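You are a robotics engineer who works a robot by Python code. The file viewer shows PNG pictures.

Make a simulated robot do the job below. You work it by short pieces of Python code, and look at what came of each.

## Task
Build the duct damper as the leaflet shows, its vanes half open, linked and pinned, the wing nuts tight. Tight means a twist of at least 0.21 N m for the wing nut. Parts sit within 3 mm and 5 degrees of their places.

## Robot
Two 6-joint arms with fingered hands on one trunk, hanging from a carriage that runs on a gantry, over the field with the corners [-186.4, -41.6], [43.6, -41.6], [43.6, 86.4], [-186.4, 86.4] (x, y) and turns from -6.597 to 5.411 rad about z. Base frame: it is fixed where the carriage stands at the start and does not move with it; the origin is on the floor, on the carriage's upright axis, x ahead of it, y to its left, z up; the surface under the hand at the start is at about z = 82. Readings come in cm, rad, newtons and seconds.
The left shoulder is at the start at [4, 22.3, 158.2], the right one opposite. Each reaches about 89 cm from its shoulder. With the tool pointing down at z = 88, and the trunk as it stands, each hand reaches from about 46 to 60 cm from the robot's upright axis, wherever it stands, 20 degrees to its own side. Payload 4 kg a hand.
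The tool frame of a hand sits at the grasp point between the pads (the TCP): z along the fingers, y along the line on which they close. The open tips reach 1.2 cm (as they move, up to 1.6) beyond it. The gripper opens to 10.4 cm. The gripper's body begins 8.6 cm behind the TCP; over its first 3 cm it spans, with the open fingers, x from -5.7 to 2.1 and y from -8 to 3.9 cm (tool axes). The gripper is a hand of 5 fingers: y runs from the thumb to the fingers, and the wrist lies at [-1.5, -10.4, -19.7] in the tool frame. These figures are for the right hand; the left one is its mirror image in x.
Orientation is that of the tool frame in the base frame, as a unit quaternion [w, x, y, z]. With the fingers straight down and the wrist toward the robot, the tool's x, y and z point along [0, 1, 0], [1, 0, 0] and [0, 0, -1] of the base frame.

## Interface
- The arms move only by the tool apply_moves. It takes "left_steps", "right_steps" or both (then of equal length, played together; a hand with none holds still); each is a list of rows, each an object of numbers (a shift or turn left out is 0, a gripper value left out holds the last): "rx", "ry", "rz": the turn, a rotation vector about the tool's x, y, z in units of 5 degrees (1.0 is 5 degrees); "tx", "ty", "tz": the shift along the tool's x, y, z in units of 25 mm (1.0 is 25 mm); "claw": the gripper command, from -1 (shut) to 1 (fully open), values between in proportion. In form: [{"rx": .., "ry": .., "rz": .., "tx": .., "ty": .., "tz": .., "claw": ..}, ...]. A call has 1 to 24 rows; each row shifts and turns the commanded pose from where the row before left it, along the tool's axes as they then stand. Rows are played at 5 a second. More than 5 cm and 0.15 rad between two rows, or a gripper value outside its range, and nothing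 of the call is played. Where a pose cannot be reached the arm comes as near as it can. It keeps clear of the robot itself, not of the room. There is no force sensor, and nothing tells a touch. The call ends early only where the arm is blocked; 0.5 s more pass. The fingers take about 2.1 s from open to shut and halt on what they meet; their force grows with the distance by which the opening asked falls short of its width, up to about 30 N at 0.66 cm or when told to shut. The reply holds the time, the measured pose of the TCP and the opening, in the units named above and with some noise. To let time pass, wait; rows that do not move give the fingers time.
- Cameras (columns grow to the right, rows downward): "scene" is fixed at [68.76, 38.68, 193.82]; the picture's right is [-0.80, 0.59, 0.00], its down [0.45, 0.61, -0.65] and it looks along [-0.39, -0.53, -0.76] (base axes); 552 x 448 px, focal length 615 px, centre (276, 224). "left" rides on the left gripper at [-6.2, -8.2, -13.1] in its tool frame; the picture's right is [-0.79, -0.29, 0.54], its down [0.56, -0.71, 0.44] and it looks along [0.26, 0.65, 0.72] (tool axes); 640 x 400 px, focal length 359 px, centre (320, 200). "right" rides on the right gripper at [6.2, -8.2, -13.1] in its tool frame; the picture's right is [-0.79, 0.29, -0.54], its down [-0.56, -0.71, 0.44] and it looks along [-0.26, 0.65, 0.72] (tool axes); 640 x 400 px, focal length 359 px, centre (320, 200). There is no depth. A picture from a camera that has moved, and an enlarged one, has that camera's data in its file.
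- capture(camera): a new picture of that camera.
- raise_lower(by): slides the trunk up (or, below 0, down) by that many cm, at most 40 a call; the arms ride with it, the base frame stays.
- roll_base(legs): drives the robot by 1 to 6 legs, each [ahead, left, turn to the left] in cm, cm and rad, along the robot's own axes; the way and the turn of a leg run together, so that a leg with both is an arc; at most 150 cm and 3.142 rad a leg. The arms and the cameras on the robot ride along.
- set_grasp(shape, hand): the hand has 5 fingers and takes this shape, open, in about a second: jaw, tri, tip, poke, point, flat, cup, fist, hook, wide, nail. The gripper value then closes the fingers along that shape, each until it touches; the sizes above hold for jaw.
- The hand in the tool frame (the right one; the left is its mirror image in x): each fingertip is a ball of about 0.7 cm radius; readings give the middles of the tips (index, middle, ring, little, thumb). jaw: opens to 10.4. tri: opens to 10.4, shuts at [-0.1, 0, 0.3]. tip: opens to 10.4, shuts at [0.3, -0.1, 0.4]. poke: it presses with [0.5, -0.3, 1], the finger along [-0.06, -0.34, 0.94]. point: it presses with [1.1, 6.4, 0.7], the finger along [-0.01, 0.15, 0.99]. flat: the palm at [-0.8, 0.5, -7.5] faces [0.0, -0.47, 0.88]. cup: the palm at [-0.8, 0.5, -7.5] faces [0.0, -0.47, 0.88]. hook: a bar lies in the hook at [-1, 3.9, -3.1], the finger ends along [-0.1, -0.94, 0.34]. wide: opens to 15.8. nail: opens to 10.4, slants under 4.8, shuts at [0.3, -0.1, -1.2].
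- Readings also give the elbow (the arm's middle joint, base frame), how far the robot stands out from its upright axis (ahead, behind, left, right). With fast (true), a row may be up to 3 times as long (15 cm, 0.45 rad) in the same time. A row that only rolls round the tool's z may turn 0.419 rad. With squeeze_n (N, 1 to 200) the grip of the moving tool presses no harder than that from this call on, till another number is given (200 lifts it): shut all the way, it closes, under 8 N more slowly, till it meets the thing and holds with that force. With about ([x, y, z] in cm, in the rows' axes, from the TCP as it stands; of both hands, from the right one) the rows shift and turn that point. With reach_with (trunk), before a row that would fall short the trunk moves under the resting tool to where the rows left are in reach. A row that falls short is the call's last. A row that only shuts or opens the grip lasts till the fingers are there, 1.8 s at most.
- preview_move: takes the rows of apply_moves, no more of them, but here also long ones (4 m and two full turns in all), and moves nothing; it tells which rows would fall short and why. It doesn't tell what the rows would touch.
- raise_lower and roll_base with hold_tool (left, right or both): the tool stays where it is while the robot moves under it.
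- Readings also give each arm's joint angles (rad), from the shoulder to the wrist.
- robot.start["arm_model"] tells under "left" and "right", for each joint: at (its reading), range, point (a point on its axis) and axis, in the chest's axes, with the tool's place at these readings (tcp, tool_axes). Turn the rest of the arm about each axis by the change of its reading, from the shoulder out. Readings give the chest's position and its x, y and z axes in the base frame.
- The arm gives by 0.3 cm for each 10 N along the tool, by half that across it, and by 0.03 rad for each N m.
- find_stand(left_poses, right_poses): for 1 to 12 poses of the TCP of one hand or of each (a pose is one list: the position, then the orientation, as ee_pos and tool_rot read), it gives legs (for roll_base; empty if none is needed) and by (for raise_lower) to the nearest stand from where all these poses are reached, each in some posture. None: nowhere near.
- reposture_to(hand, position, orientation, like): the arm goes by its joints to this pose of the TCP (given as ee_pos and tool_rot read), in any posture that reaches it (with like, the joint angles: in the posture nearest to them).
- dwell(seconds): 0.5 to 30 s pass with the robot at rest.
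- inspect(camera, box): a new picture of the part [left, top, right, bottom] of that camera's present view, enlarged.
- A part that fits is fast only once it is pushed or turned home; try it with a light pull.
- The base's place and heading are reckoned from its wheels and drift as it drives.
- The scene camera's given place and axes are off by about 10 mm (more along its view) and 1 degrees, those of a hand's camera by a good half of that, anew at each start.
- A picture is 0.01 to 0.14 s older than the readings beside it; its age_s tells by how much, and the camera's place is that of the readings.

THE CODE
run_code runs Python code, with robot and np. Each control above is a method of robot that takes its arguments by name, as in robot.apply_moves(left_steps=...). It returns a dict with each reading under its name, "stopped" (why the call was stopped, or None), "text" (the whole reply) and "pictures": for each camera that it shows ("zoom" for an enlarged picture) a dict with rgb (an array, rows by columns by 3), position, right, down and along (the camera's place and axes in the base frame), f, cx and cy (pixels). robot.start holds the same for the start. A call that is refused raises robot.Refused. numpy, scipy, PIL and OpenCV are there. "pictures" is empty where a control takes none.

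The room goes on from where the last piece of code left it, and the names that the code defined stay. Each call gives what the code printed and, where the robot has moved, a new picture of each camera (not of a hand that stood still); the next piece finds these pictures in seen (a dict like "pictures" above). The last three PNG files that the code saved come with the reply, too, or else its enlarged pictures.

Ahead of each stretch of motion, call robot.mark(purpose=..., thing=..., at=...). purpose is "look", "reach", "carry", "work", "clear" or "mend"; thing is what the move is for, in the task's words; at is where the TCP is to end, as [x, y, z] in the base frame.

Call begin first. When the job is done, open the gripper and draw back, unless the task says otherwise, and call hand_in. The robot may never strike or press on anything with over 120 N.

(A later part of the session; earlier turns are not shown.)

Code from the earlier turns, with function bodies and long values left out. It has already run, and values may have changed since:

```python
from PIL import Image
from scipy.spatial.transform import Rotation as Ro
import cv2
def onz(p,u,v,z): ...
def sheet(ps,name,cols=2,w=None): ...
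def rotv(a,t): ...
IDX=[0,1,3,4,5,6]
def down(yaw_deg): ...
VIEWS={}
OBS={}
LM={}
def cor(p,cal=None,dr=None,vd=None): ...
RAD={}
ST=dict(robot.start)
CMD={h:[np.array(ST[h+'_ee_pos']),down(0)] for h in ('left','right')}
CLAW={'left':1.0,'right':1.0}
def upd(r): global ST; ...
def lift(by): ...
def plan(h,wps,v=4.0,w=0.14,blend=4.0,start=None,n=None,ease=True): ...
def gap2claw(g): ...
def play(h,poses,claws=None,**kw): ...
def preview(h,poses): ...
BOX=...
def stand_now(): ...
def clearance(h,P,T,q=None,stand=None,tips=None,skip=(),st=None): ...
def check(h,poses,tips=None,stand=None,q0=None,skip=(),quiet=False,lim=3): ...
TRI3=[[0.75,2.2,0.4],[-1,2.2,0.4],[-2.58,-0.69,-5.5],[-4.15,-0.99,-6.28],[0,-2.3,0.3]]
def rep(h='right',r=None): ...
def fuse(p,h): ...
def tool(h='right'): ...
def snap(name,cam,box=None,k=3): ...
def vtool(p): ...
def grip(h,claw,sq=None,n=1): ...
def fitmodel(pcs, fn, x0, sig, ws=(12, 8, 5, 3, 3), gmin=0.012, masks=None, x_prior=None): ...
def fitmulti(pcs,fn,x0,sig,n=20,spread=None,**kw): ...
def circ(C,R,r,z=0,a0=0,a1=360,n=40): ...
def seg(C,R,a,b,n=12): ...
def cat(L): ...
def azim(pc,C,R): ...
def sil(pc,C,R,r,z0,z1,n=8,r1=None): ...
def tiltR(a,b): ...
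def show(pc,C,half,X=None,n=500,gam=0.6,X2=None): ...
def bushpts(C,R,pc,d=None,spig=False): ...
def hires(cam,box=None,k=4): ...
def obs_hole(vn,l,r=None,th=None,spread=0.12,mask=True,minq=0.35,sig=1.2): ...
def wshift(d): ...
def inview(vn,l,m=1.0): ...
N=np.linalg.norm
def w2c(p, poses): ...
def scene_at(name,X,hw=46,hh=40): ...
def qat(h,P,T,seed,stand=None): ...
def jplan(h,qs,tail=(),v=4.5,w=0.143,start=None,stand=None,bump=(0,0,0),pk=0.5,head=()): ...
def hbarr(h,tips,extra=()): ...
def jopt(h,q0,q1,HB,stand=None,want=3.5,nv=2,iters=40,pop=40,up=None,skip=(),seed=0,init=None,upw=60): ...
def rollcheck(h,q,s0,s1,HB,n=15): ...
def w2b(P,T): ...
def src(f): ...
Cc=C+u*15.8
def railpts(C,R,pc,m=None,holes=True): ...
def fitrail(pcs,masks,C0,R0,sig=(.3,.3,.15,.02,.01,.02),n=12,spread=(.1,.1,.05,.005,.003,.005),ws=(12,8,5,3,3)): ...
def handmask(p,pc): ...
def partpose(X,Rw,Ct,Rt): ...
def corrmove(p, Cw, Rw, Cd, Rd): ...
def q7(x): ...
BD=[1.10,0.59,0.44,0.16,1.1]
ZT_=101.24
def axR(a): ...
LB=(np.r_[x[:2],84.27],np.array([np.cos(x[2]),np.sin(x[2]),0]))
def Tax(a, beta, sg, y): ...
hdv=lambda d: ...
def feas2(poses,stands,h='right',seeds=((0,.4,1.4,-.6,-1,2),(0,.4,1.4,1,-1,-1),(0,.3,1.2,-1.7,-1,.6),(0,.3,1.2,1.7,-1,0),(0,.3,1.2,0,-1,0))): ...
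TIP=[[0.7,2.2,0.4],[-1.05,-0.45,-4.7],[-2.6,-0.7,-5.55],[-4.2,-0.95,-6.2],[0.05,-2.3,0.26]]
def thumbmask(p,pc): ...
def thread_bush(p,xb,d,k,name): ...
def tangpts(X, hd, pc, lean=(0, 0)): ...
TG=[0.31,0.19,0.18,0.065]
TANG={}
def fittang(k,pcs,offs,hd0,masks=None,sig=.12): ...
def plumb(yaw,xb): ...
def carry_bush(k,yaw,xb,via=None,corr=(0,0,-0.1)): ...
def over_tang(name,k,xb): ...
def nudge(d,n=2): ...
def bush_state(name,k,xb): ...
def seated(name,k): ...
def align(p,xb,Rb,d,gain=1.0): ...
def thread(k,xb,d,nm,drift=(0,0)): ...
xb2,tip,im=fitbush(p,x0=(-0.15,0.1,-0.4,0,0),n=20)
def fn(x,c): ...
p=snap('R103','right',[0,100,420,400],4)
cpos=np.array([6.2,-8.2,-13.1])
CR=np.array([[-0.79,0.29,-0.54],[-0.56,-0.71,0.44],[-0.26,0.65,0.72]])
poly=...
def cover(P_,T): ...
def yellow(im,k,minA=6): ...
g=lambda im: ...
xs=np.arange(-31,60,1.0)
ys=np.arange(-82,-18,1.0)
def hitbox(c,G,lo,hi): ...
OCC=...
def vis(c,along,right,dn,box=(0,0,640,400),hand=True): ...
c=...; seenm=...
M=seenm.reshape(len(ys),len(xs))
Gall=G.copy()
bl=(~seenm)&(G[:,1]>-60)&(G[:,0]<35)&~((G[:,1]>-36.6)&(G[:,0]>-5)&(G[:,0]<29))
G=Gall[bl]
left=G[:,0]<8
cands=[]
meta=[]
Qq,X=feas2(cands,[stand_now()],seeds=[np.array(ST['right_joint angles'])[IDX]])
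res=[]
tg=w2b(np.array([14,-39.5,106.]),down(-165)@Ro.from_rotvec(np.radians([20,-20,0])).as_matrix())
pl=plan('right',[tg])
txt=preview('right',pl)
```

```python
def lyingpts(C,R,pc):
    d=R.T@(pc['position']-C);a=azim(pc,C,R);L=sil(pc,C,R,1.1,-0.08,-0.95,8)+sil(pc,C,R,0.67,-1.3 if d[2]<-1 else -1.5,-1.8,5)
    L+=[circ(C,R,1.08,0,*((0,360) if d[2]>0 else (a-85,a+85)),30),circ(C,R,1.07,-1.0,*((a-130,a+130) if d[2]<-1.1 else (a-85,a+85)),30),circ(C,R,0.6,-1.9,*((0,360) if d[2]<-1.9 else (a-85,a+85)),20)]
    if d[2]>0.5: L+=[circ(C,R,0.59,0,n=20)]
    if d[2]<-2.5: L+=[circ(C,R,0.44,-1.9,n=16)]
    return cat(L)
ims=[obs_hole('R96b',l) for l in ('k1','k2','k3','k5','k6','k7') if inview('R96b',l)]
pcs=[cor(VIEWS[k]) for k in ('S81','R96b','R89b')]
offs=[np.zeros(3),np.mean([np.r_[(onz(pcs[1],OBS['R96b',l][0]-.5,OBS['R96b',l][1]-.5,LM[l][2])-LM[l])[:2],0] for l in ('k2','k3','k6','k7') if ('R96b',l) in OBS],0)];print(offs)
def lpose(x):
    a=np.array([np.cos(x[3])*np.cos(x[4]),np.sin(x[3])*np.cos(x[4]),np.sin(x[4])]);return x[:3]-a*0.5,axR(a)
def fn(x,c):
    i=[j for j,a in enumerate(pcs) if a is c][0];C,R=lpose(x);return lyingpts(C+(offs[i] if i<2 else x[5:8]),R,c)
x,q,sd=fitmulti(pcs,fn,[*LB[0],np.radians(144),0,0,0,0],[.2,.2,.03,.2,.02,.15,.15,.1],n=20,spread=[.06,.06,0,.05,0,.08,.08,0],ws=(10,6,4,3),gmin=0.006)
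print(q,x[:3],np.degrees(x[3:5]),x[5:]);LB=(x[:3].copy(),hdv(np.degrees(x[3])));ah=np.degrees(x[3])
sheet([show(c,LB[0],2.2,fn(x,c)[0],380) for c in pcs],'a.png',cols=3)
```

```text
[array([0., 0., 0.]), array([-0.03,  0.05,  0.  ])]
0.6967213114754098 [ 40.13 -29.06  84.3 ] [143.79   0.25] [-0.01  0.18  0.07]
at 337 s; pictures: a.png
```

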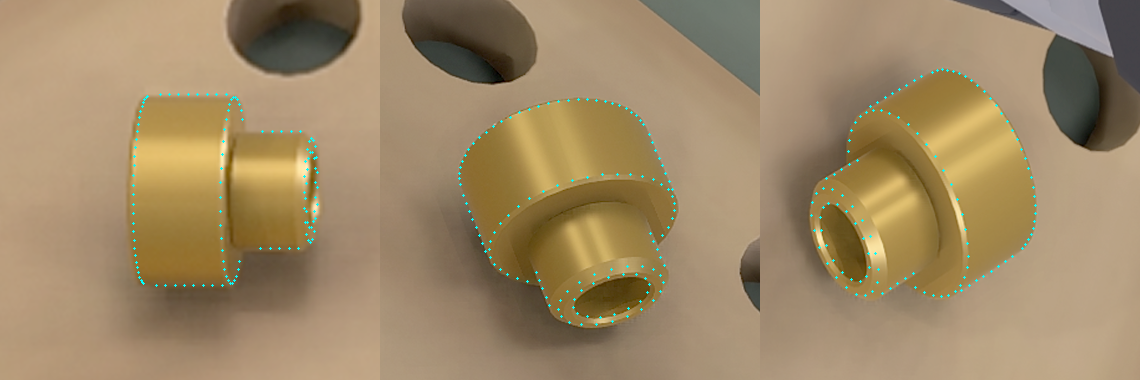

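```python
TPO=np.array([0.37,-0.03,0.33]);TIPC=[[0.72,1.65,0.37]]+TIP[1:4]+[[0.03,-1.7,0.28]]
SK=rotv([0,0,1],np.radians(11));s=stand_now()
for beta in (68,72,76):
  for zc in (137,139,141):
    T=Tax(LB[1],beta,1,hdv(ah-90))@SK;pk=w2b(LB[0]-T@TPO,T);hv=(pk[0]-pk[1][:,2]*4,pk[1]);row=[]
    pls=[]
    for zh in (-135,-120,-105,-90):
        T2=Tax([0,0,-1],beta,1,hdv(zh+90))@SK;pls.append(w2b(np.r_[LM['u1'][:2],103.2]-T2@TPO,T2))
    Qq,X=feas2([pk,hv]+pls,[(s[0],s[1],s[2],zc)]);print(beta,zc,Qq[0].round(2),clearance('right',*pk,tips=TIP)[2][:2])
beta=72;zc=139;T=Tax(LB[1],beta,1,hdv(ah-90))@SK;pk=w2b(LB[0]-T@TPO,T);hv=(pk[0]-pk[1][:,2]*4,pk[1])
T2=Tax([0,0,-1],beta,1,hdv(-120+90))@SK;pc_=w2b(np.r_[LM['u1'][:2],103.6]-T2@TPO,T2);st2=(s[0],s[1],s[2],zc)
Qq,X=feas2([(pk[0]+[0,0,3],pk[1]),(pc_[0]+[0,0,1],pc_[1]),hv],[st2]);print(X[0].round(2))
HBt=hbarr('right',TIPC,[(TPO,1.4)])
Qc=jopt('right',q7(X[0,0]),q7(X[0,1]),HBt,stand=st2,want=3)
print(clearance('right',*w2b(np.r_[LM['u1'][:2],101.3]-T2@TPO,T2),tips=TIPC)[:4])
```

```text
68 137 [0.38 0.32 0.36 0.43 0.36 0.09] (3.1, 'toprail')
68 139 [0.38 0.35 0.39 0.5  0.42 0.17] (3.1, 'toprail')
68 141 [0.01 0.32 0.43 0.5  0.46 0.23] (3.1, 'toprail')
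72 137 [0.44 0.38 0.38 0.48 0.4  0.16] (2.2, 'toprail')
72 139 [0.46 0.4  0.41 0.5  0.46 0.22] (2.2, 'toprail')
72 141 [0.41 0.43 0.42 0.48 0.48 0.26] (2.2, 'toprail')
76 137 [0.5  0.46 0.4  0.51 0.45 0.2 ] (1.4, 'postR')
76 139 [0.52 0.47 0.42 0.49 0.48 0.25] (1.4, 'postR')
76 141 [0.55 0.49 0.41 0.47 0.49 0.29] (1.4, 'postR')
[[ 0.36  0.63  1.08  1.24 -1.58 -1.14]
 [-0.48  0.37  2.02 -1.11 -1.41  0.38]
 [ 0.42  0.63  1.02  1.21 -1.6  -1.16]]
jopt cost 19.6 min slack -0.1 path [[41.0, -30.0, 87.0], [41.0, -29.0, 90.0], [41.0, -30.0, 92.0], [39.0, -31.0, 96.0], [34.0, -33.0, 103.0], [28.0, -33.0, 108.0], [25.0, -33.0, 107.0]]
[(0.4, 'shaft1', 'tip0'), (1.3, 'studR', 'f0'), (1.6, 'toprail', 'tip0'), (2.6, 'postR', 'f0')]
at 337 s; pictures: none, as the robot has not moved
```

```python
dz=zc-stand_now()[3];hv2=(hv[0]-[0,0,dz],hv[1]);qe=q7(X[0,2])
Q=jopt('right',ST['right_joint angles'],qe,hbarr('right',TIP),want=4)
pl=jplan('right',Q,tail=[hv2]);check('right',pl,tips=TIP,lim=4);txt=preview('right',pl);print(txt[:50])
s=stand_now();print(rollcheck('right',qe,s,(s[0],s[1],s[2],zc),hbarr('right',TIP),10))
robot.mark(purpose='mend',thing='brass bush',at=[round(float(a),1) for a in pk[0]])
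if txt.startswith('every'):
    upd(robot.set_grasp(shape='tip',hand='right'));CLAW['right']=1.0
    play('right',pl,[gap2claw(3.4)]*len(pl));rep()
    ph=snap('R107','right',None,3);print(yellow(ph['rgb'],3));Image.fromarray(g(ph['rgb'])).resize((1600,1000)).save('a.png')
```

```text
jopt cost 28.5 min slack 1.8 path [[14.0, -39.0, 106.0], [20.0, -38.0, 108.0], [24.0, -36.0, 109.0], [28.0, -35.0, 110.0], [32.0, -33.0, 111.0], [36.0, -32.0, 111.0], [39.0, -31.0, 111.0]]
rows 27 ikerr 0.00 maxdq 0.15 qend [ 0.42  0.63  0.    1.02  1.21 -1.6  -1.16] min|q6| 1.47 margin 0.40(j6) []
every row is in reach
right fingertips at the last
[15.5 13.9 12.3 11.2 10.4  9.8  9.7  8.8  6.6  4.1]
right t 344.2 P [ 41.55 -30.2  111.76] dP [0.02 0.05 0.6 ] dR [ 0.17 -0.37 -0.55] gap 3.29 q [ 0.4   0.64  0.    1.06  1.24 -1.6  -1.13]
[(437, 1, 197), (484, 17, 281), (8, 90, 6001), (22, 109, 11), (318, 293, 78), (232, 371, 3216)]
at 344 s; pictures: scene, right, a.png
```

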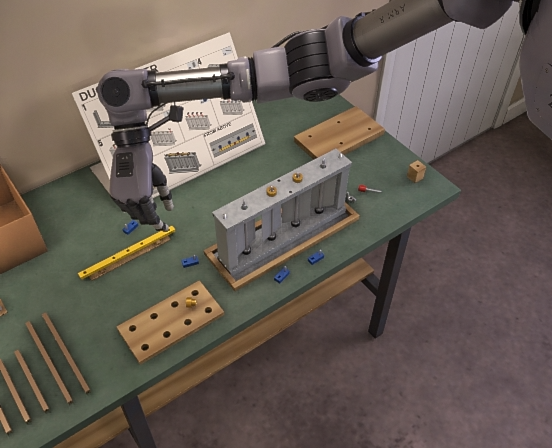

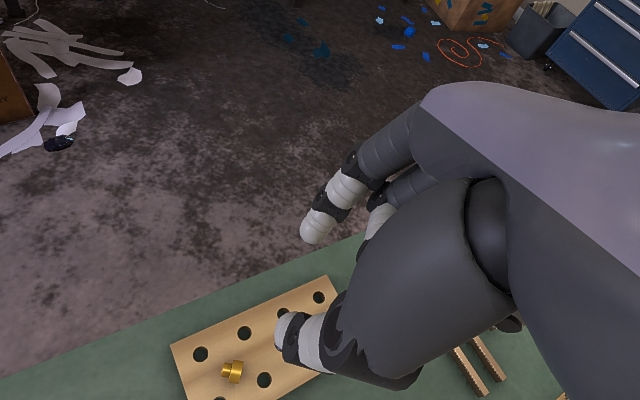

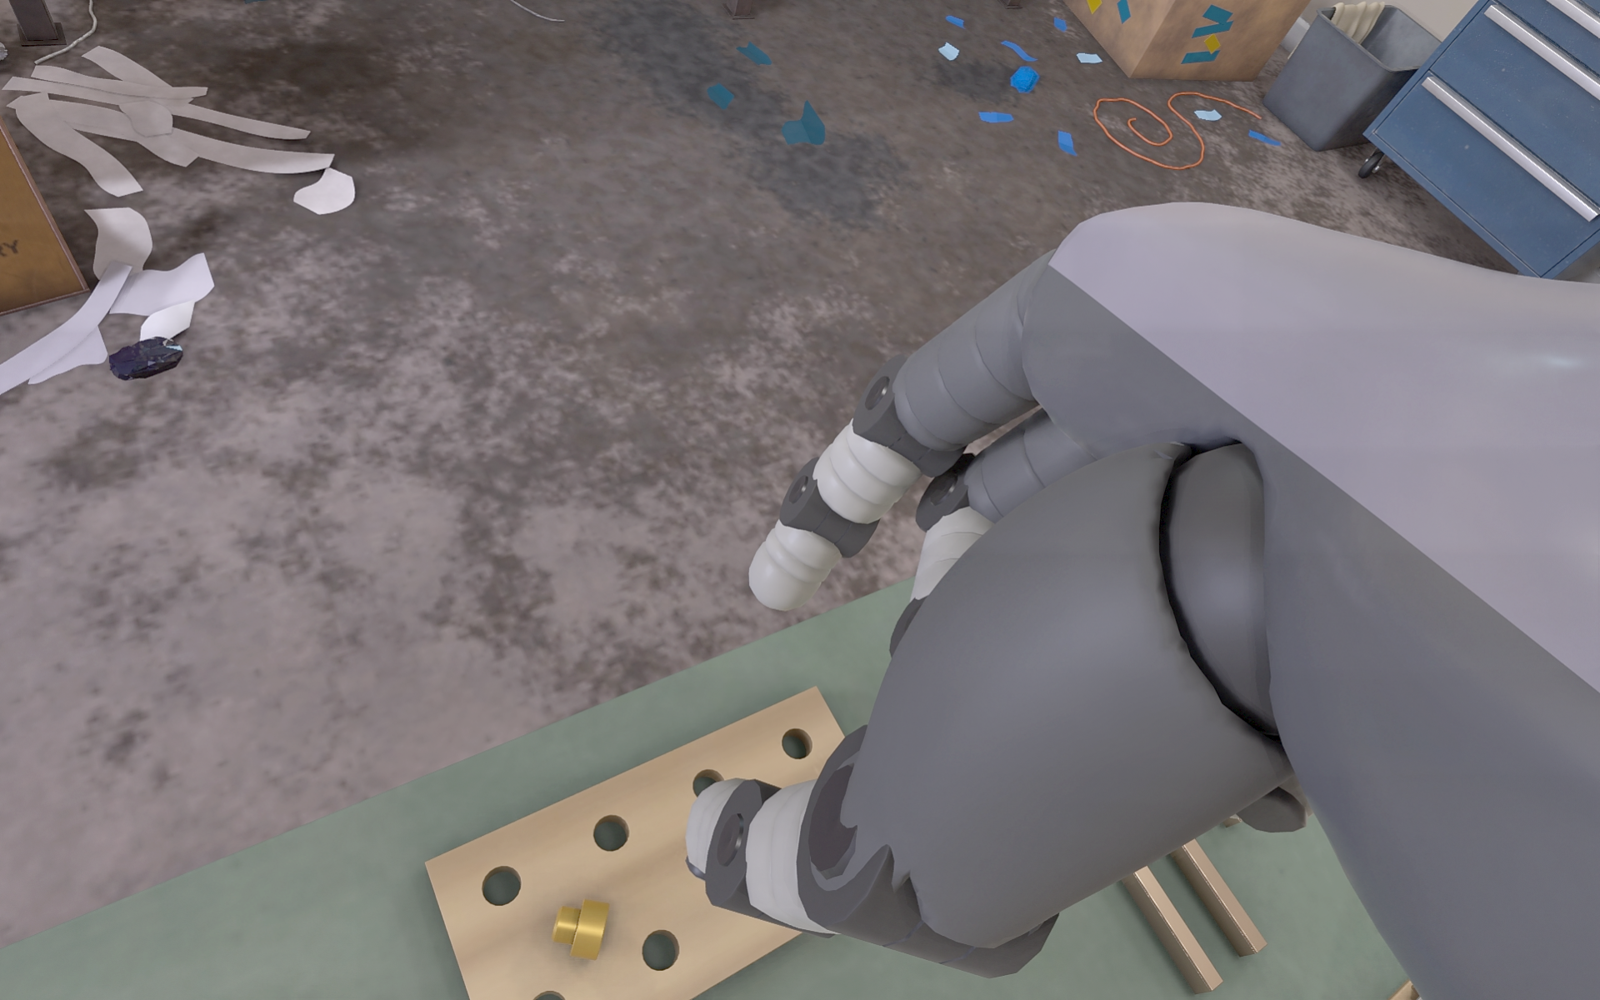

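```python
lift(dz);rep();print(ST['right_fingertips'])
def fitlying(p,Cc,a,sig=(.3,.3,.03,.1,.02),mask=None,n=16,spread=(.1,.1,0,.03,0)):
    pc=cor(p);fn=lambda x,c:lyingpts(*lpose(x),c)
    x,q,sd=fitmulti([pc],fn,[*Cc,np.arctan2(a[1],a[0]),np.arcsin(a[2])],sig,n=n,spread=spread,masks=[mask or thumbmask(p,pc)],ws=(14,8,5,3,3),gmin=0.006)
    C,R=lpose(x);return x[:3],-R[:,2],q,show(pc,x[:3],2.6,fn(x,pc)[0],450)
p=snap('R108','right',[150,150,420,400],4);Cc,a_,q,im=fitlying(p,*LB);print(q,Cc-LB[0],np.degrees(np.arctan2(a_[1],a_[0])))
Image.fromarray(im).save('a.png')
```

```text
right t 347.5 P [ 41.53 -30.13  89.  ] dP [-0.    0.12  0.7 ] dR [ 0.12 -0.38 -0.63] gap 3.29 q [ 0.4   0.64  0.    1.06  1.24 -1.6  -1.13]
[[0.8, 2.31, 0.41], [-0.97, -0.35, -4.72], [-2.62, -0.76, -5.53], [-4.12, -0.94, -6.2], [0.04, -2.53, 0.27]]
Traceback (most recent call last):
  File "code215", line 6, in <module>
    p=snap('R108','right',[150,150,420,400],4);Cc,a_,q,im=fitlying(p,*LB);print(q,Cc-LB[0],np.degrees(np.arctan2(a_[1],a_[0])))
                                                          ~~~~~~~~^^^^^^^
  File "code215", line 4, in fitlying
    x,q,sd=fitmulti([pc],fn,[*Cc,np.arctan2(a[1],a[0]),np.arcsin(a[2])],sig,n=n,spread=spread,masks=[mask or thumbmask(p,pc)],ws=(14,8,5,3,3),gmin=0.006)
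           ~~~~~~~~^^^^^^^^^^^^^^^^^^^^^^^^^^^^^^^^^^^^^^^^^^^^^^^^^^^^^^^^^^^^^^^^^^^^^^^^^^^^^^^^^^^^^^^^^^^^^^^^^^^^^^^^^^^^^^^^^^^^^^^^^^^^^^^^^^^^^^
ValueError: operands could not be broadcast together with shapes (122,2) (106,2)
at 347 s; pictures: scene, right, left, 1730_zoom.png, 1731_zoom.png, 1732_zoom.png
```

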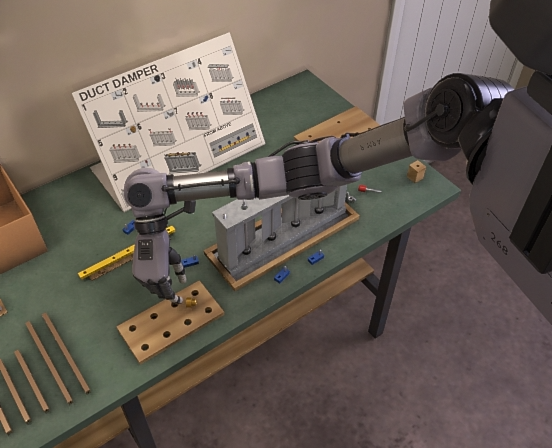

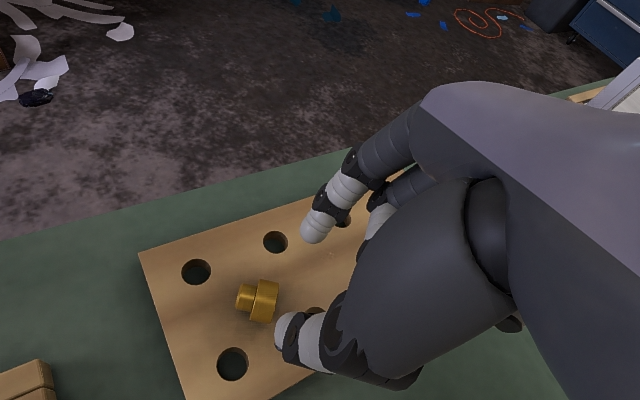

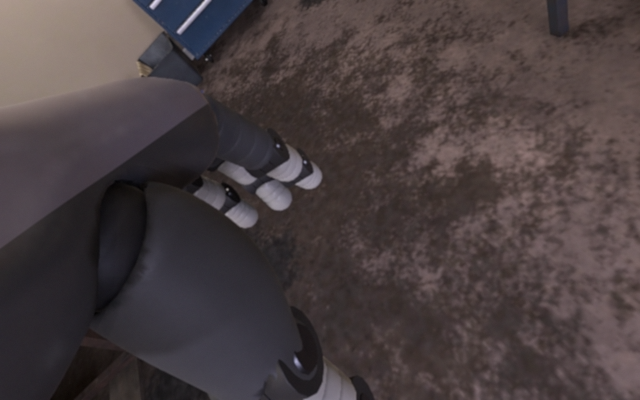

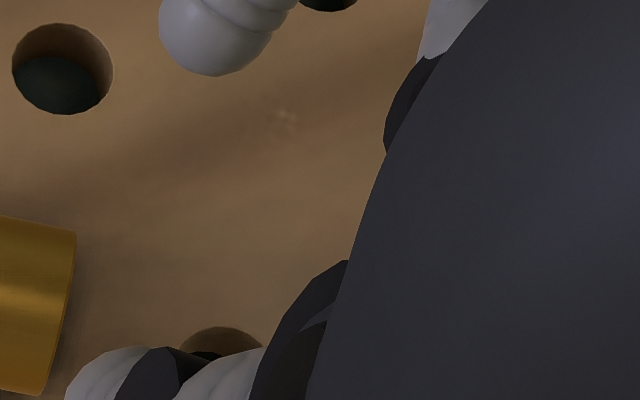

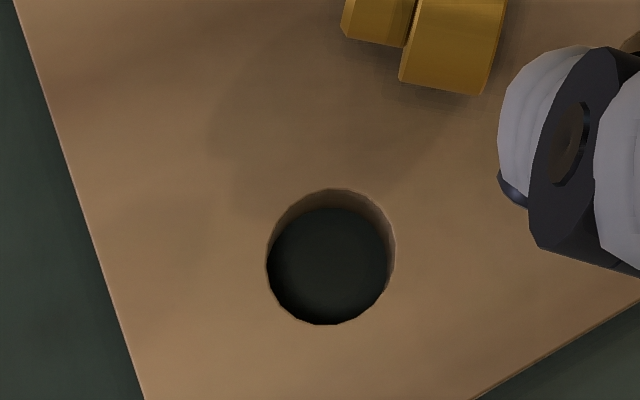

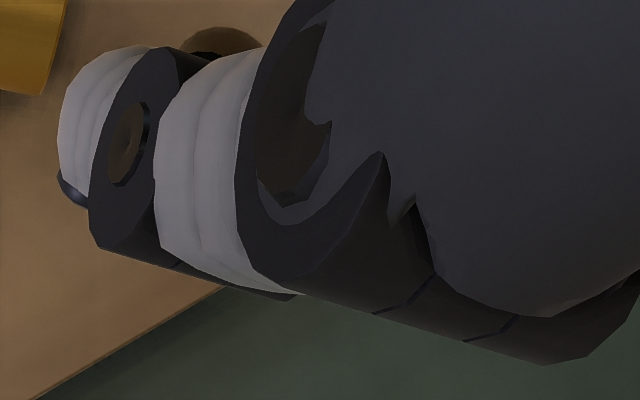

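```python
def lyingpts(C,R,pc,dz=None):
    a=azim(pc,C,R);dz=(R.T@(pc['position']-C))[2] if dz is None else dz
    L=sil(pc,C,R,1.1,-0.08,-0.95,10)+sil(pc,C,R,0.67,-1.25 if dz<0 else -1.4,-1.78,6)
    L+=[circ(C,R,1.08,0,*((0,360) if dz>1 else (a-85,a+85)),30),circ(C,R,1.07,-1.0,*((a-120,a+120) if dz<-2.5 else (a-85,a+85)),30),circ(C,R,0.6,-1.9,*((0,360) if dz<-3 else (a-85,a+85)),20)]
    if dz>2: L+=[circ(C,R,0.59,0,n=20)]
    if dz<-4: L+=[circ(C,R,0.44,-1.9,n=16)]
    return cat(L)
def fitlying(p,Cc,a,sig=(.3,.3,.03,.1,.02),mask=None,n=16,spread=(.1,.1,0,.03,0)):
    pc=cor(p);x0=np.r_[Cc,np.arctan2(a[1],a[0]),np.arcsin(a[2])];C,R=lpose(x0);dz=(R.T@(pc['position']-C))[2];fn=lambda x,c:lyingpts(*lpose(x),c,dz)
    x,q,sd=fitmulti([pc],fn,x0,sig,n=n,spread=spread,masks=[mask or thumbmask(p,pc)],ws=(14,8,5,3,3),gmin=0.006)
    C,R=lpose(x);return x[:3],-R[:,2],q,show(pc,x[:3],2.6,fn(x,pc)[0],450)
pc=cor(p)
def fnh(x,c): return cat([circ(LM[l]+x[:3],np.eye(3),RAD[l],n=40) for l in ('k3','k6','k7')])
xh,q,sd=fitmulti([pc],fnh,np.zeros(3),[.3,.3,.2],n=12,spread=[.1,.1,.05],ws=(12,8,5,3,3),gmin=0.006);print('holes',q,xh,sd)
Cc,a_,q,im=fitlying(p,LB[0]+xh,LB[1]);print(q,Cc-LB[0],np.degrees(np.arctan2(a_[1],a_[0])))
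Image.fromarray(im).save('a.png')
```

```text
holes 0.9666666666666667 [-0.06  0.19  0.08] [0.01 0.01 0.02]
0.6785714285714286 [-0.07  0.13  0.08] 143.793052904698
at 347 s; pictures: a.png
```

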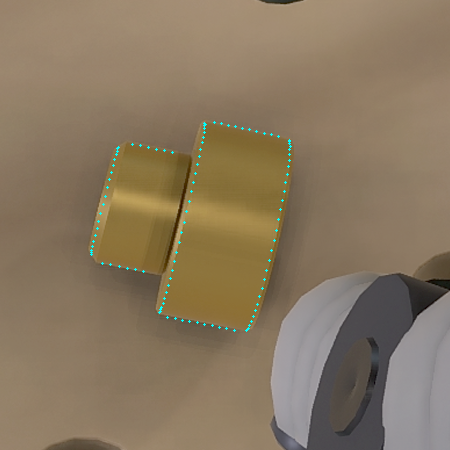

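```python
T=Tax(LB[1],72,1,hdv(ah-90))@SK
tgt=w2c(p,[(Cc-[0,0,0.03]-T@TPO,T)])[0]
pl=plan('right',[(tgt[0]-tgt[1][:,2]*1.5,tgt[1]),tgt],v=1.6,blend=1);play('right',pl,[None]*(len(pl)-1)+[gap2claw(2.9)]);rep();print(ST['right_fingertips'])
p=snap('R109','right',[150,150,420,400],4);pc=cor(p);P,Tt=vtool(p)
def fnh(x,c): return cat([circ(LM[l]+x[:3],np.eye(3),RAD[l],n=40) for l in ('k3','k7')])
xh,q,sd=fitmulti([pc],fnh,np.zeros(3),[.3,.3,.2],n=12,spread=[.1,.1,.05],ws=(12,8,5,3,3),gmin=0.006);print('holes',q,xh,sd)
Cc,a_,q,im=fitlying(p,LB[0]+xh,LB[1],sig=(.3,.3,.05,.1,.02));print(q,Cc-LB[0],'in tool',Tt.T@(Cc-P),'axis',Tt.T@a_)
Image.fromarray(im).save('a.png')
```

```text
right t 349.0 P [ 40.64 -29.31  84.44] dP [0.16 0.21 0.6 ] dR [ 0.12 -0.43 -0.21] gap 2.83 q [ 0.42  0.58  0.    0.91  1.18 -1.54 -1.25]
[[0.71, 2.08, 0.45], [-0.97, -0.35, -4.72], [-2.62, -0.76, -5.53], [-4.12, -0.94, -6.2], [-0.01, -2.21, 0.37]]
holes 0.9125 [-0.01  0.21  0.06] [0.01 0.01 0.02]
0.7142857142857143 [-0.06  0.18  0.04] in tool [ 0.47 -0.17  0.27] axis [ 0.93 -0.17  0.32]
at 349 s; pictures: scene, right, a.png
```

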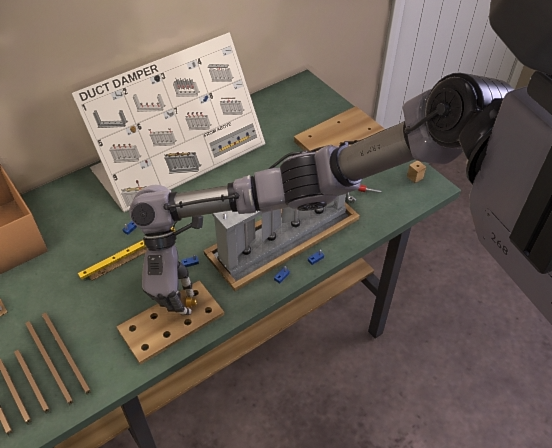

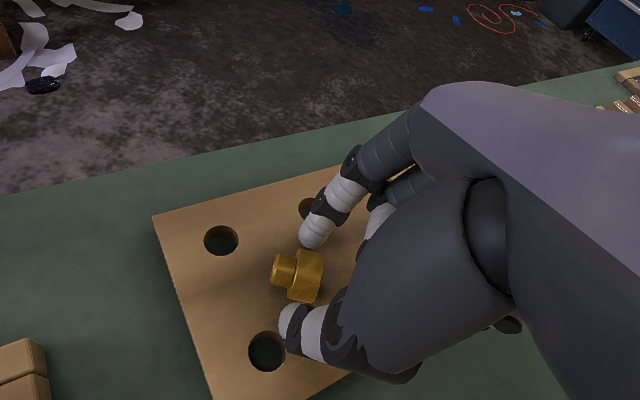

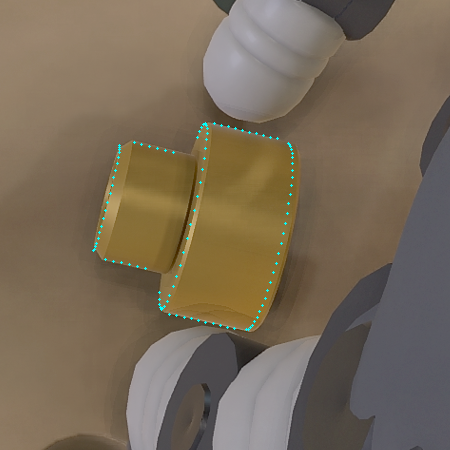

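```python
P0,T0=CMD['right'];play('right',[(P0+T0@[0.06,-0.15,-0.06],T0)]);grip('right',-1,sq=6)
def lying_in_hand(name,ct,at,box=[200,190,390,360]):
    p=snap(name,'right',box,5);pc=cor(p);P,Tt=vtool(p);R0=Tt@axR(at);dz=(R0.T@(pc['position']-P-Tt@ct))[2]-0.5
    def pose(x):
        R=R0@tiltR(x[3],x[4]);return P+Tt@(ct+x[:3])+R[:,2]*0.52,R
    fn=lambda x,c:lyingpts(*pose(x),c,dz)
    x,q,sd=fitmulti([pc],fn,np.zeros(5),[.2,.2,.15,.2,.2],n=24,spread=[.07,.07,.05,.07,.07],masks=[thumbmask(p,pc)],ws=(16,10,6,4,3),gmin=0.006)
    C,R=pose(x);c2,a2=ct+x[:3],-Tt.T@R[:,2];print('q %.2f'%q,'centre',c2,'axis',a2,'sd',sd.round(3).tolist(),'tips',ST['right_fingertips'][0],ST['right_fingertips'][4])
    return p,c2,a2,show(pc,P+Tt@TPO,2.3,fn(x,pc)[0],420)
p,ct,at,im0=lying_in_hand('R110',np.array([0.37,-0.02,0.33]),Tt.T@a_)
P0,T0=CMD['right'];play('right',plan('right',[(P0+[0,0,1.5],T0)],v=0.8));rep()
p,ct,at,im=lying_in_hand('R111',ct,at);sheet([im0,im],'a.png')
```

```text
q 0.63 centre [ 0.52 -0.09  0.03] axis [ 0.92 -0.24  0.32] sd [0.016, 0.028, 0.045, 0.007, 0.006] tips [0.67, 1.65, 0.45] [-0.12, -1.49, 0.31]
right t 352.1 P [ 40.42 -29.45  86.01] dP [0.07 0.14 0.58] dR [ 0.07 -0.51 -0.28] gap 1.79 q [ 0.38  0.61  0.    1.01  1.21 -1.56 -1.19]
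q 0.61 centre [ 0.62 -0.14 -0.08] axis [ 0.91 -0.21  0.35] sd [0.015, 0.025, 0.041, 0.007, 0.006] tips [0.67, 1.57, 0.4] [0.0, -1.53, 0.33]
at 352 s; pictures: scene, right, a.png
```

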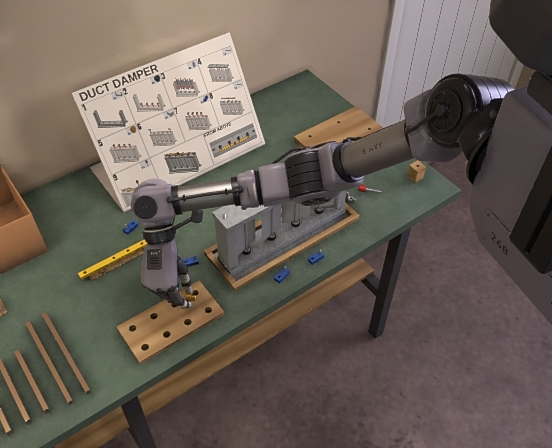

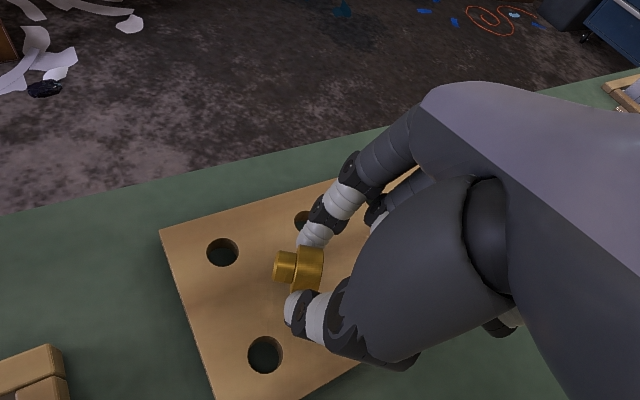

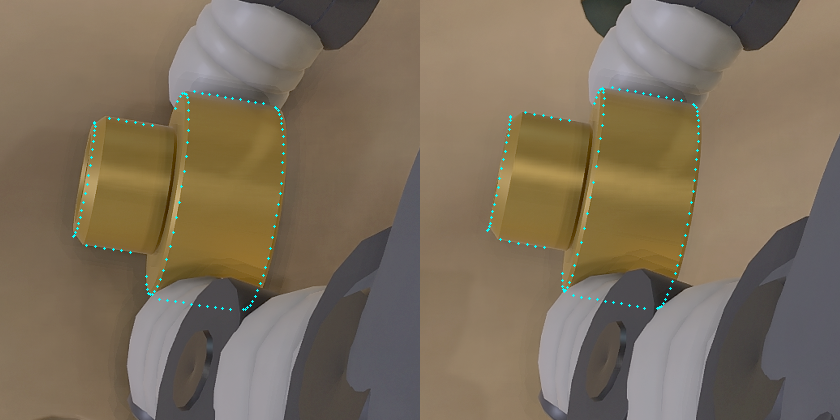

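```python
ct=np.array([0.48,0.05,0.22]);at=np.array([0.915,-0.22,0.335]);at/=N(at)
def axisdown(at,zh):
    zp=np.array([0,0,1.])-at*at[2];zp/=N(zp);A=np.c_[at,zp,np.cross(at,zp)];d=np.array([0,0,-1.]);h_=hdv(zh);return np.c_[d,h_,np.cross(d,h_)]@A.T
T2=axisdown(at,-118);X=np.r_[TANG[1][0][:2],ZT_+0.7];hov=w2b(X-T2@(ct+1.42*at)+[0.05,-0.2,-0.25],T2)
q1=qat('right',hov[0]+[0,0,1.5],hov[1],[-0.48,0.37,0,2.02,-1.11,-1.41,0.38]);P0,T0=CMD['right']
q0=qat('right',P0+[0,0,1.5],T0,ST['right_joint angles'])
Qc=jopt('right',q0,q1,HBt,want=3,iters=60)
pl=jplan('right',Qc,head=[(P0+[0,0,1.5],T0)],tail=[hov]);check('right',pl,tips=TIPC,lim=3);txt=preview('right',pl);print(txt[:50])
print(np.array([a for a,t in pl]).round(0).tolist())
if txt.startswith('every'):
    robot.mark(purpose='carry',thing='brass bush',at=[22.6,-33.4,101.7]);play('right',pl);rep()
    p,c2,a2,im=lying_in_hand('R112',ct,at,box=[0,100,420,400]);pc=cor(p);P,Tt=vtool(p)
    sv=scene_at('R112s',LM['u1']+[0,0,3],46,38);sp=cor(sv)
    Rb=Tt@axR(a2);Cb=P+Tt@ct+Rb[:,2]*0.52
    sheet([im,show(sp,LM['u1']+[0,0,3],3.2,bushpts(Cb,Rb,sp)[0],420),show(pc,LM['u1']+[0,0,2],4,tangpts(TANG[1][0],np.radians(TANG[1][1]),pc)[0],420)],'a.png',cols=3)
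```

```text
jopt cost 19.8 min slack -0.2 path [[40.0, -30.0, 87.0], [41.0, -31.0, 91.0], [41.0, -32.0, 95.0], [38.0, -33.0, 99.0], [33.0, -34.0, 104.0], [27.0, -34.0, 108.0], [24.0, -34.0, 107.0]]
rows 17 ikerr 0.01 maxdq 0.18 qend [-0.51  0.38  0.    1.98 -1.12 -1.37  0.49] min|q6| 1.37 margin 0.33(j4) [(1.4, 'shaft1', 'tip4', 16)]
every row is in reach
right fingertips at the last
[[40.0, -30.0, 87.0], [41.0, -31.0, 89.0], [41.0, -31.0, 91.0], [41.0, -32.0, 93.0], [41.0, -32.0, 95.0], [40.0, -32.0, 96.0], [39.0, -33.0, 98.0], [38.0, -33.0, 99.0], [36.0, -34.0, 101.0], [35.0, -34.0, 102.0], [33.0, -34.0, 104.0], [31.0, -34.0, 106.0], [29.0, -34.0, 107.0], [27.0, -34.0, 108.0], [25.0, -34.0, 107.0], [23.0, -34.0, 105.0], [23.0, -34.0, 104.0]]
right t 355.9 P [ 22.37 -33.38 104.08] dP [-0.2   0.27  0.46] dR [ 0.22 -0.67 -0.37] gap 1.78 q [-0.52  0.38  0.    2.   -1.12 -1.38  0.49]
q 0.64 centre [0.34 0.25 0.51] axis [ 0.91 -0.19  0.38] sd [0.014, 0.029, 0.046, 0.009, 0.006] tips [0.67, 1.57, 0.4] [0.0, -1.53, 0.33]
at 356 s; pictures: scene, right, a.png
```

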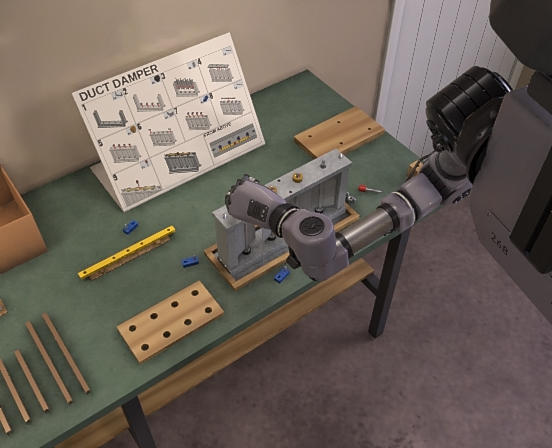

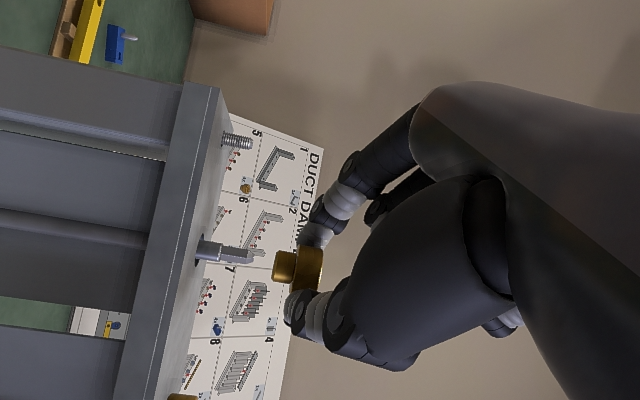

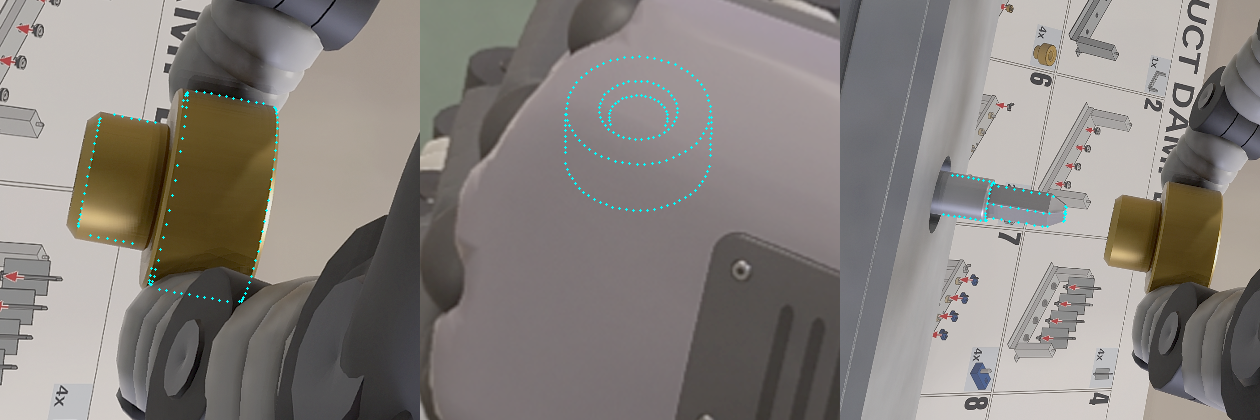

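```python
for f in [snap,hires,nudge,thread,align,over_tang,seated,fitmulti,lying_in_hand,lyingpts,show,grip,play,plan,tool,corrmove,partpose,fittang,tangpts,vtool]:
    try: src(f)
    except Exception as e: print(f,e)
rep()
```

```text
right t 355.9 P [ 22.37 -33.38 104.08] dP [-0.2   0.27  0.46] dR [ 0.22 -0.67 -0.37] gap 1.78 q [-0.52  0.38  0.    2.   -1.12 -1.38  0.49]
at 356 s; pictures: none, as the robot has not moved
```

```python
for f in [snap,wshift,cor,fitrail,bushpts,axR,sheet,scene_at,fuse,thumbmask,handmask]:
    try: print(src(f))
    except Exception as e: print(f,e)
print(ct,at,TANG)
p,ct2,at2,im=lying_in_hand('R113',ct,at)
pc=cor(p)
sheet([im,show(pc,TANG[1][0]+[0,0,0.6],3.2,tangpts(TANG[1][0]+[-0.07,0.12,0.05],np.radians(TANG[1][1]),pc)[0],600)],'a.png')
```

```text
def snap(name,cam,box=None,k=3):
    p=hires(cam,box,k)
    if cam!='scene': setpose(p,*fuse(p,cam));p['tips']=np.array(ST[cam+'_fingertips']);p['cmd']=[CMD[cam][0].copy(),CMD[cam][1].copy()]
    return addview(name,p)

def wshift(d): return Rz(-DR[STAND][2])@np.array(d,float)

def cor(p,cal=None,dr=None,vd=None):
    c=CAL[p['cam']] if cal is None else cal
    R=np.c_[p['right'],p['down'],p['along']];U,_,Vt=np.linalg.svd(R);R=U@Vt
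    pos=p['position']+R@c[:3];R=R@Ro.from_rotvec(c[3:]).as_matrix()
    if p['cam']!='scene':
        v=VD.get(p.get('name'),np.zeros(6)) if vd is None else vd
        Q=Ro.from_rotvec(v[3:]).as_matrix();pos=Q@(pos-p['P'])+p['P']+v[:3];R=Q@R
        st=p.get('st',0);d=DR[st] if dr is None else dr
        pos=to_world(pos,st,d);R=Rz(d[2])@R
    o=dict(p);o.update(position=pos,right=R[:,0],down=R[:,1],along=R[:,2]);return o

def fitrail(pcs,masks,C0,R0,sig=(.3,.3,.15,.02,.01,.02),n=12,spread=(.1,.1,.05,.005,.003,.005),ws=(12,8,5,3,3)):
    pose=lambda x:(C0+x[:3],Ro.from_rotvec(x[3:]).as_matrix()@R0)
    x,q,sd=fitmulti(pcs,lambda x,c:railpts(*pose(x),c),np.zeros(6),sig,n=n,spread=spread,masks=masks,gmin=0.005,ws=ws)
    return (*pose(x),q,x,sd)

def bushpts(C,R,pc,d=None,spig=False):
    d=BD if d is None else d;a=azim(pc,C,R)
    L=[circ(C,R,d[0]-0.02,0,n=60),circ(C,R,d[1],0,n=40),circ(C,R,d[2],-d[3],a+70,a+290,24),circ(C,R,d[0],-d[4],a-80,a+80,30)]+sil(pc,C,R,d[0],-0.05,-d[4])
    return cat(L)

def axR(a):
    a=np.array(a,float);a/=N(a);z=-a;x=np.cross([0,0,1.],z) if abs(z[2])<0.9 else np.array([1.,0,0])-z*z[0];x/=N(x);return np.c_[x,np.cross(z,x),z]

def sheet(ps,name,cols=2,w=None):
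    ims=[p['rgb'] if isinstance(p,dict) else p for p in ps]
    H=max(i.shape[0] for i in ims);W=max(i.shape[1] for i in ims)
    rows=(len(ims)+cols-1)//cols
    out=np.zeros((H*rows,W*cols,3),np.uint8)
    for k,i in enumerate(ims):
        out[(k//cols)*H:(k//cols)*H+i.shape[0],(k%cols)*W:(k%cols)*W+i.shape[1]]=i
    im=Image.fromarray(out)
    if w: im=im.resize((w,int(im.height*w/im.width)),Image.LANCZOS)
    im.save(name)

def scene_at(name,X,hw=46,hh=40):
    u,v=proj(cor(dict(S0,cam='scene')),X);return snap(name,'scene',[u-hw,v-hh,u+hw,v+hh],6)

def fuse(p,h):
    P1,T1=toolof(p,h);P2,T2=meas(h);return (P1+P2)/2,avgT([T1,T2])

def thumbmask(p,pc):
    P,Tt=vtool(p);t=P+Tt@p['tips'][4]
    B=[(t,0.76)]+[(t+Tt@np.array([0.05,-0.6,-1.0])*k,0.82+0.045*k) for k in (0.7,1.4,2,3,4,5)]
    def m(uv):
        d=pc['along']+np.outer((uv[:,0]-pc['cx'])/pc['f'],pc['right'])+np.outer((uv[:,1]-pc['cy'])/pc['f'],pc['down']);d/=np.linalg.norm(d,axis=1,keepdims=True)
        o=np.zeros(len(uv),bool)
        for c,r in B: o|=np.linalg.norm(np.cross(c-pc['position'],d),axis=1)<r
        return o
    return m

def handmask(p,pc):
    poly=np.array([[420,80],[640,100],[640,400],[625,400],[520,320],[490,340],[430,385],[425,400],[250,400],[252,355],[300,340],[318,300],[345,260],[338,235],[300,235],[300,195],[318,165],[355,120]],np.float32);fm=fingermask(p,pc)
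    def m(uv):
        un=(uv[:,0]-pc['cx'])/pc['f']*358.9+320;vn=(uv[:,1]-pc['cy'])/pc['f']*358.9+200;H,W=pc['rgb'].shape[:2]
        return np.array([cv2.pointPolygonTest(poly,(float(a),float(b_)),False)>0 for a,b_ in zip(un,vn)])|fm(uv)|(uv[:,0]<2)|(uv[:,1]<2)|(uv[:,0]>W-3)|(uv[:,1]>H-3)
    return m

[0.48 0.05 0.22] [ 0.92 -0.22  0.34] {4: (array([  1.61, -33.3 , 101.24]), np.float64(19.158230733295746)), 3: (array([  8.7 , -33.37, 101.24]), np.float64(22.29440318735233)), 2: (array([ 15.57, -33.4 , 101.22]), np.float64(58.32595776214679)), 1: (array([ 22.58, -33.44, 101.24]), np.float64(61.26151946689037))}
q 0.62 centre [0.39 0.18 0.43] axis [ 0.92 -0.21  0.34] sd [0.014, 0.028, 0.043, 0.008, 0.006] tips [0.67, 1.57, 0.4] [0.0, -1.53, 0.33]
at 356 s; pictures: a.png
```

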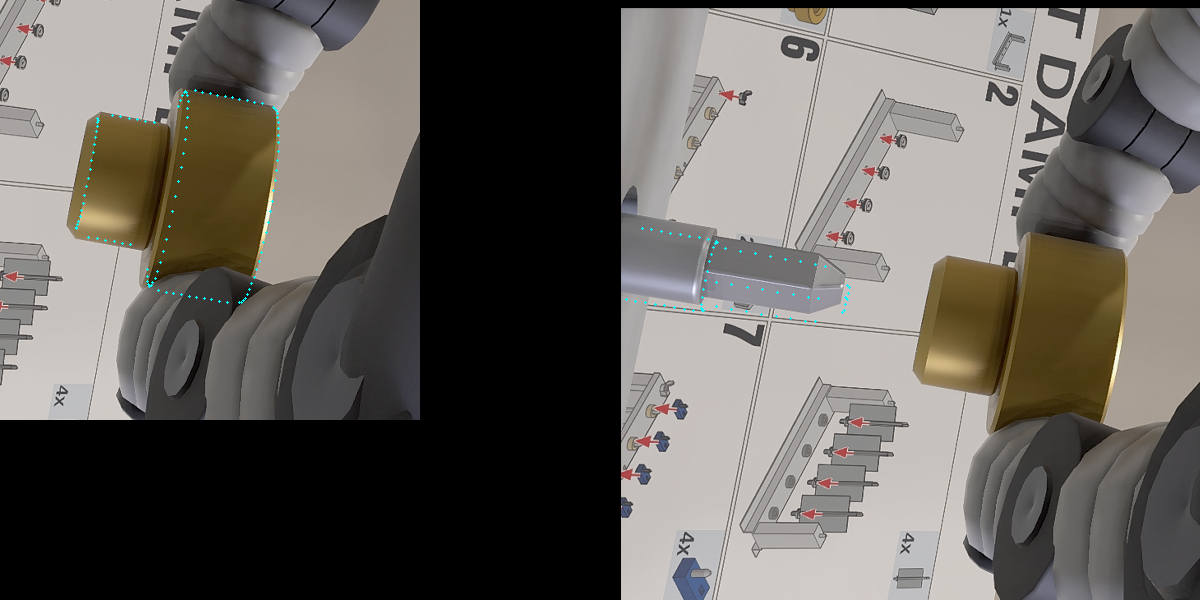

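```python
p=snap('R114','right',[0,0,640,400],2);pc=cor(p)
s=robot.capture(camera='scene')['pictures']['scene'];l=robot.capture(camera='left')['pictures']['left']
Image.fromarray(g(p['rgb'])).save('a.png');sv=scene_at('S114',TANG[1][0],60,50);sheet([g(sv['rgb']),l],'b.png')
print(pc['position'],pc['along'],BD,l['position'],l['along'])
P,Tt=vtool(p);print(P,Tt)
```

```text
[ 23.88 -17.37 101.49] [ 0.11 -0.99  0.13] [1.1, 0.59, 0.44, 0.16, 1.03] [ 64.18  49.51 108.28] [ 0.69  0.13 -0.72]
[ 22.31 -33.25 104.08] [[ 0.37  0.82 -0.44]
 [ 0.18 -0.53 -0.83]
 [-0.91  0.23 -0.34]]
at 356 s; pictures: a.png, b.png
```

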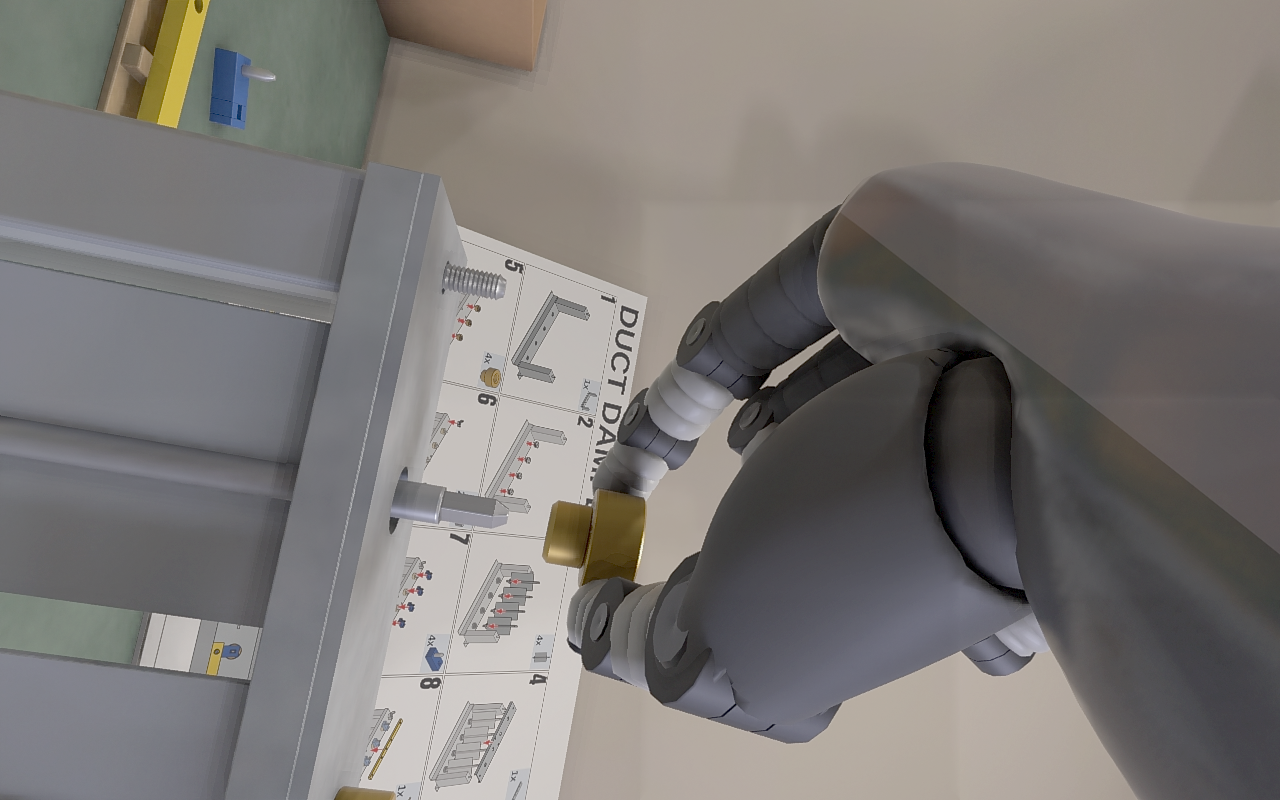

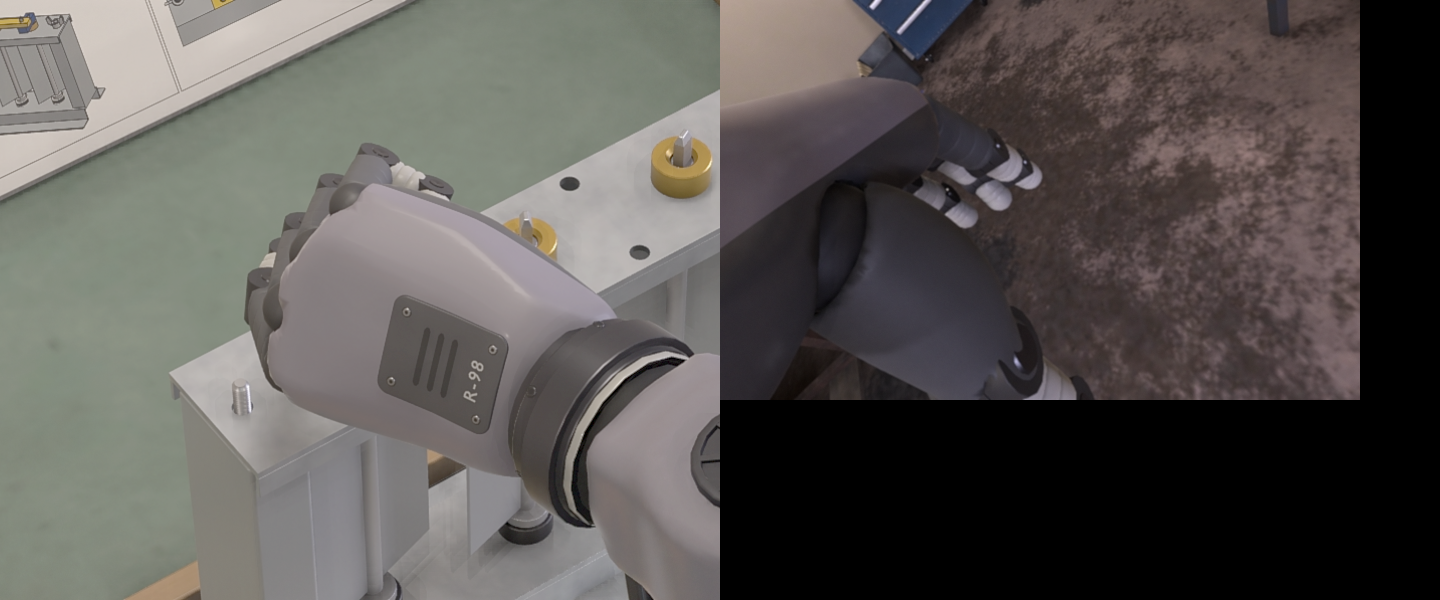

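```python
ks=list(VIEWS.keys());print(ks[-30:]);print(TG)
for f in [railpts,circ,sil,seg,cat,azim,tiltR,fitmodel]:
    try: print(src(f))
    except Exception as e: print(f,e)
sheet([cv2.resize(g(VIEWS[k]['rgb']),(400,300)) for k in ks[-16:]],'a.png',cols=4)
```

```text
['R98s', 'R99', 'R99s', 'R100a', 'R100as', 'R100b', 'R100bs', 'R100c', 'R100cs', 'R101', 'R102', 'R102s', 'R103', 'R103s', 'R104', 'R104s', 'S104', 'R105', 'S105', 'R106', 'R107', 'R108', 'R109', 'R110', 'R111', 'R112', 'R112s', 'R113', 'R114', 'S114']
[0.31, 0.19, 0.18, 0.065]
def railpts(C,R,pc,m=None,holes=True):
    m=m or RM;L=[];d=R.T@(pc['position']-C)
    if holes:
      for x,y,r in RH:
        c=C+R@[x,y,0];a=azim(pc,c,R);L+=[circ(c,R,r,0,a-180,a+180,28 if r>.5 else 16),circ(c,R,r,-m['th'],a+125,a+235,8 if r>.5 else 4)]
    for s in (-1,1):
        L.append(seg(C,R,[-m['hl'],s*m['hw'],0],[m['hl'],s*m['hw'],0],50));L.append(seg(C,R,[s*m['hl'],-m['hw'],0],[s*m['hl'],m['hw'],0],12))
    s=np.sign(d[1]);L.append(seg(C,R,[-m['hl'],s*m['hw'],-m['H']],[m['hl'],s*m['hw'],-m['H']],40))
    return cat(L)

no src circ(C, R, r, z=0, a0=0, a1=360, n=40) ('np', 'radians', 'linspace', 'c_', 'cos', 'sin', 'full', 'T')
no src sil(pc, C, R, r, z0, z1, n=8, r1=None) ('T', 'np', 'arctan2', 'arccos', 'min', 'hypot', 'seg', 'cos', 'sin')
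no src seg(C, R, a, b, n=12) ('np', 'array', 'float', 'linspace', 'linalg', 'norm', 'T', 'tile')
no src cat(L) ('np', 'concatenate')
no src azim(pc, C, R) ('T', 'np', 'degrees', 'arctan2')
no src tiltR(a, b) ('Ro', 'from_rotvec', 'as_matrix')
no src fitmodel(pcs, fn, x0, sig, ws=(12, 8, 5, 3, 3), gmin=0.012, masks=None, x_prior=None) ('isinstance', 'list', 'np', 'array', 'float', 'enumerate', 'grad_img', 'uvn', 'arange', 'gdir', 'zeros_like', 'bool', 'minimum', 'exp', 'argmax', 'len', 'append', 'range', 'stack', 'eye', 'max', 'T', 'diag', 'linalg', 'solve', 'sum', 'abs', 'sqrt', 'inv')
at 356 s; pictures: a.png
```

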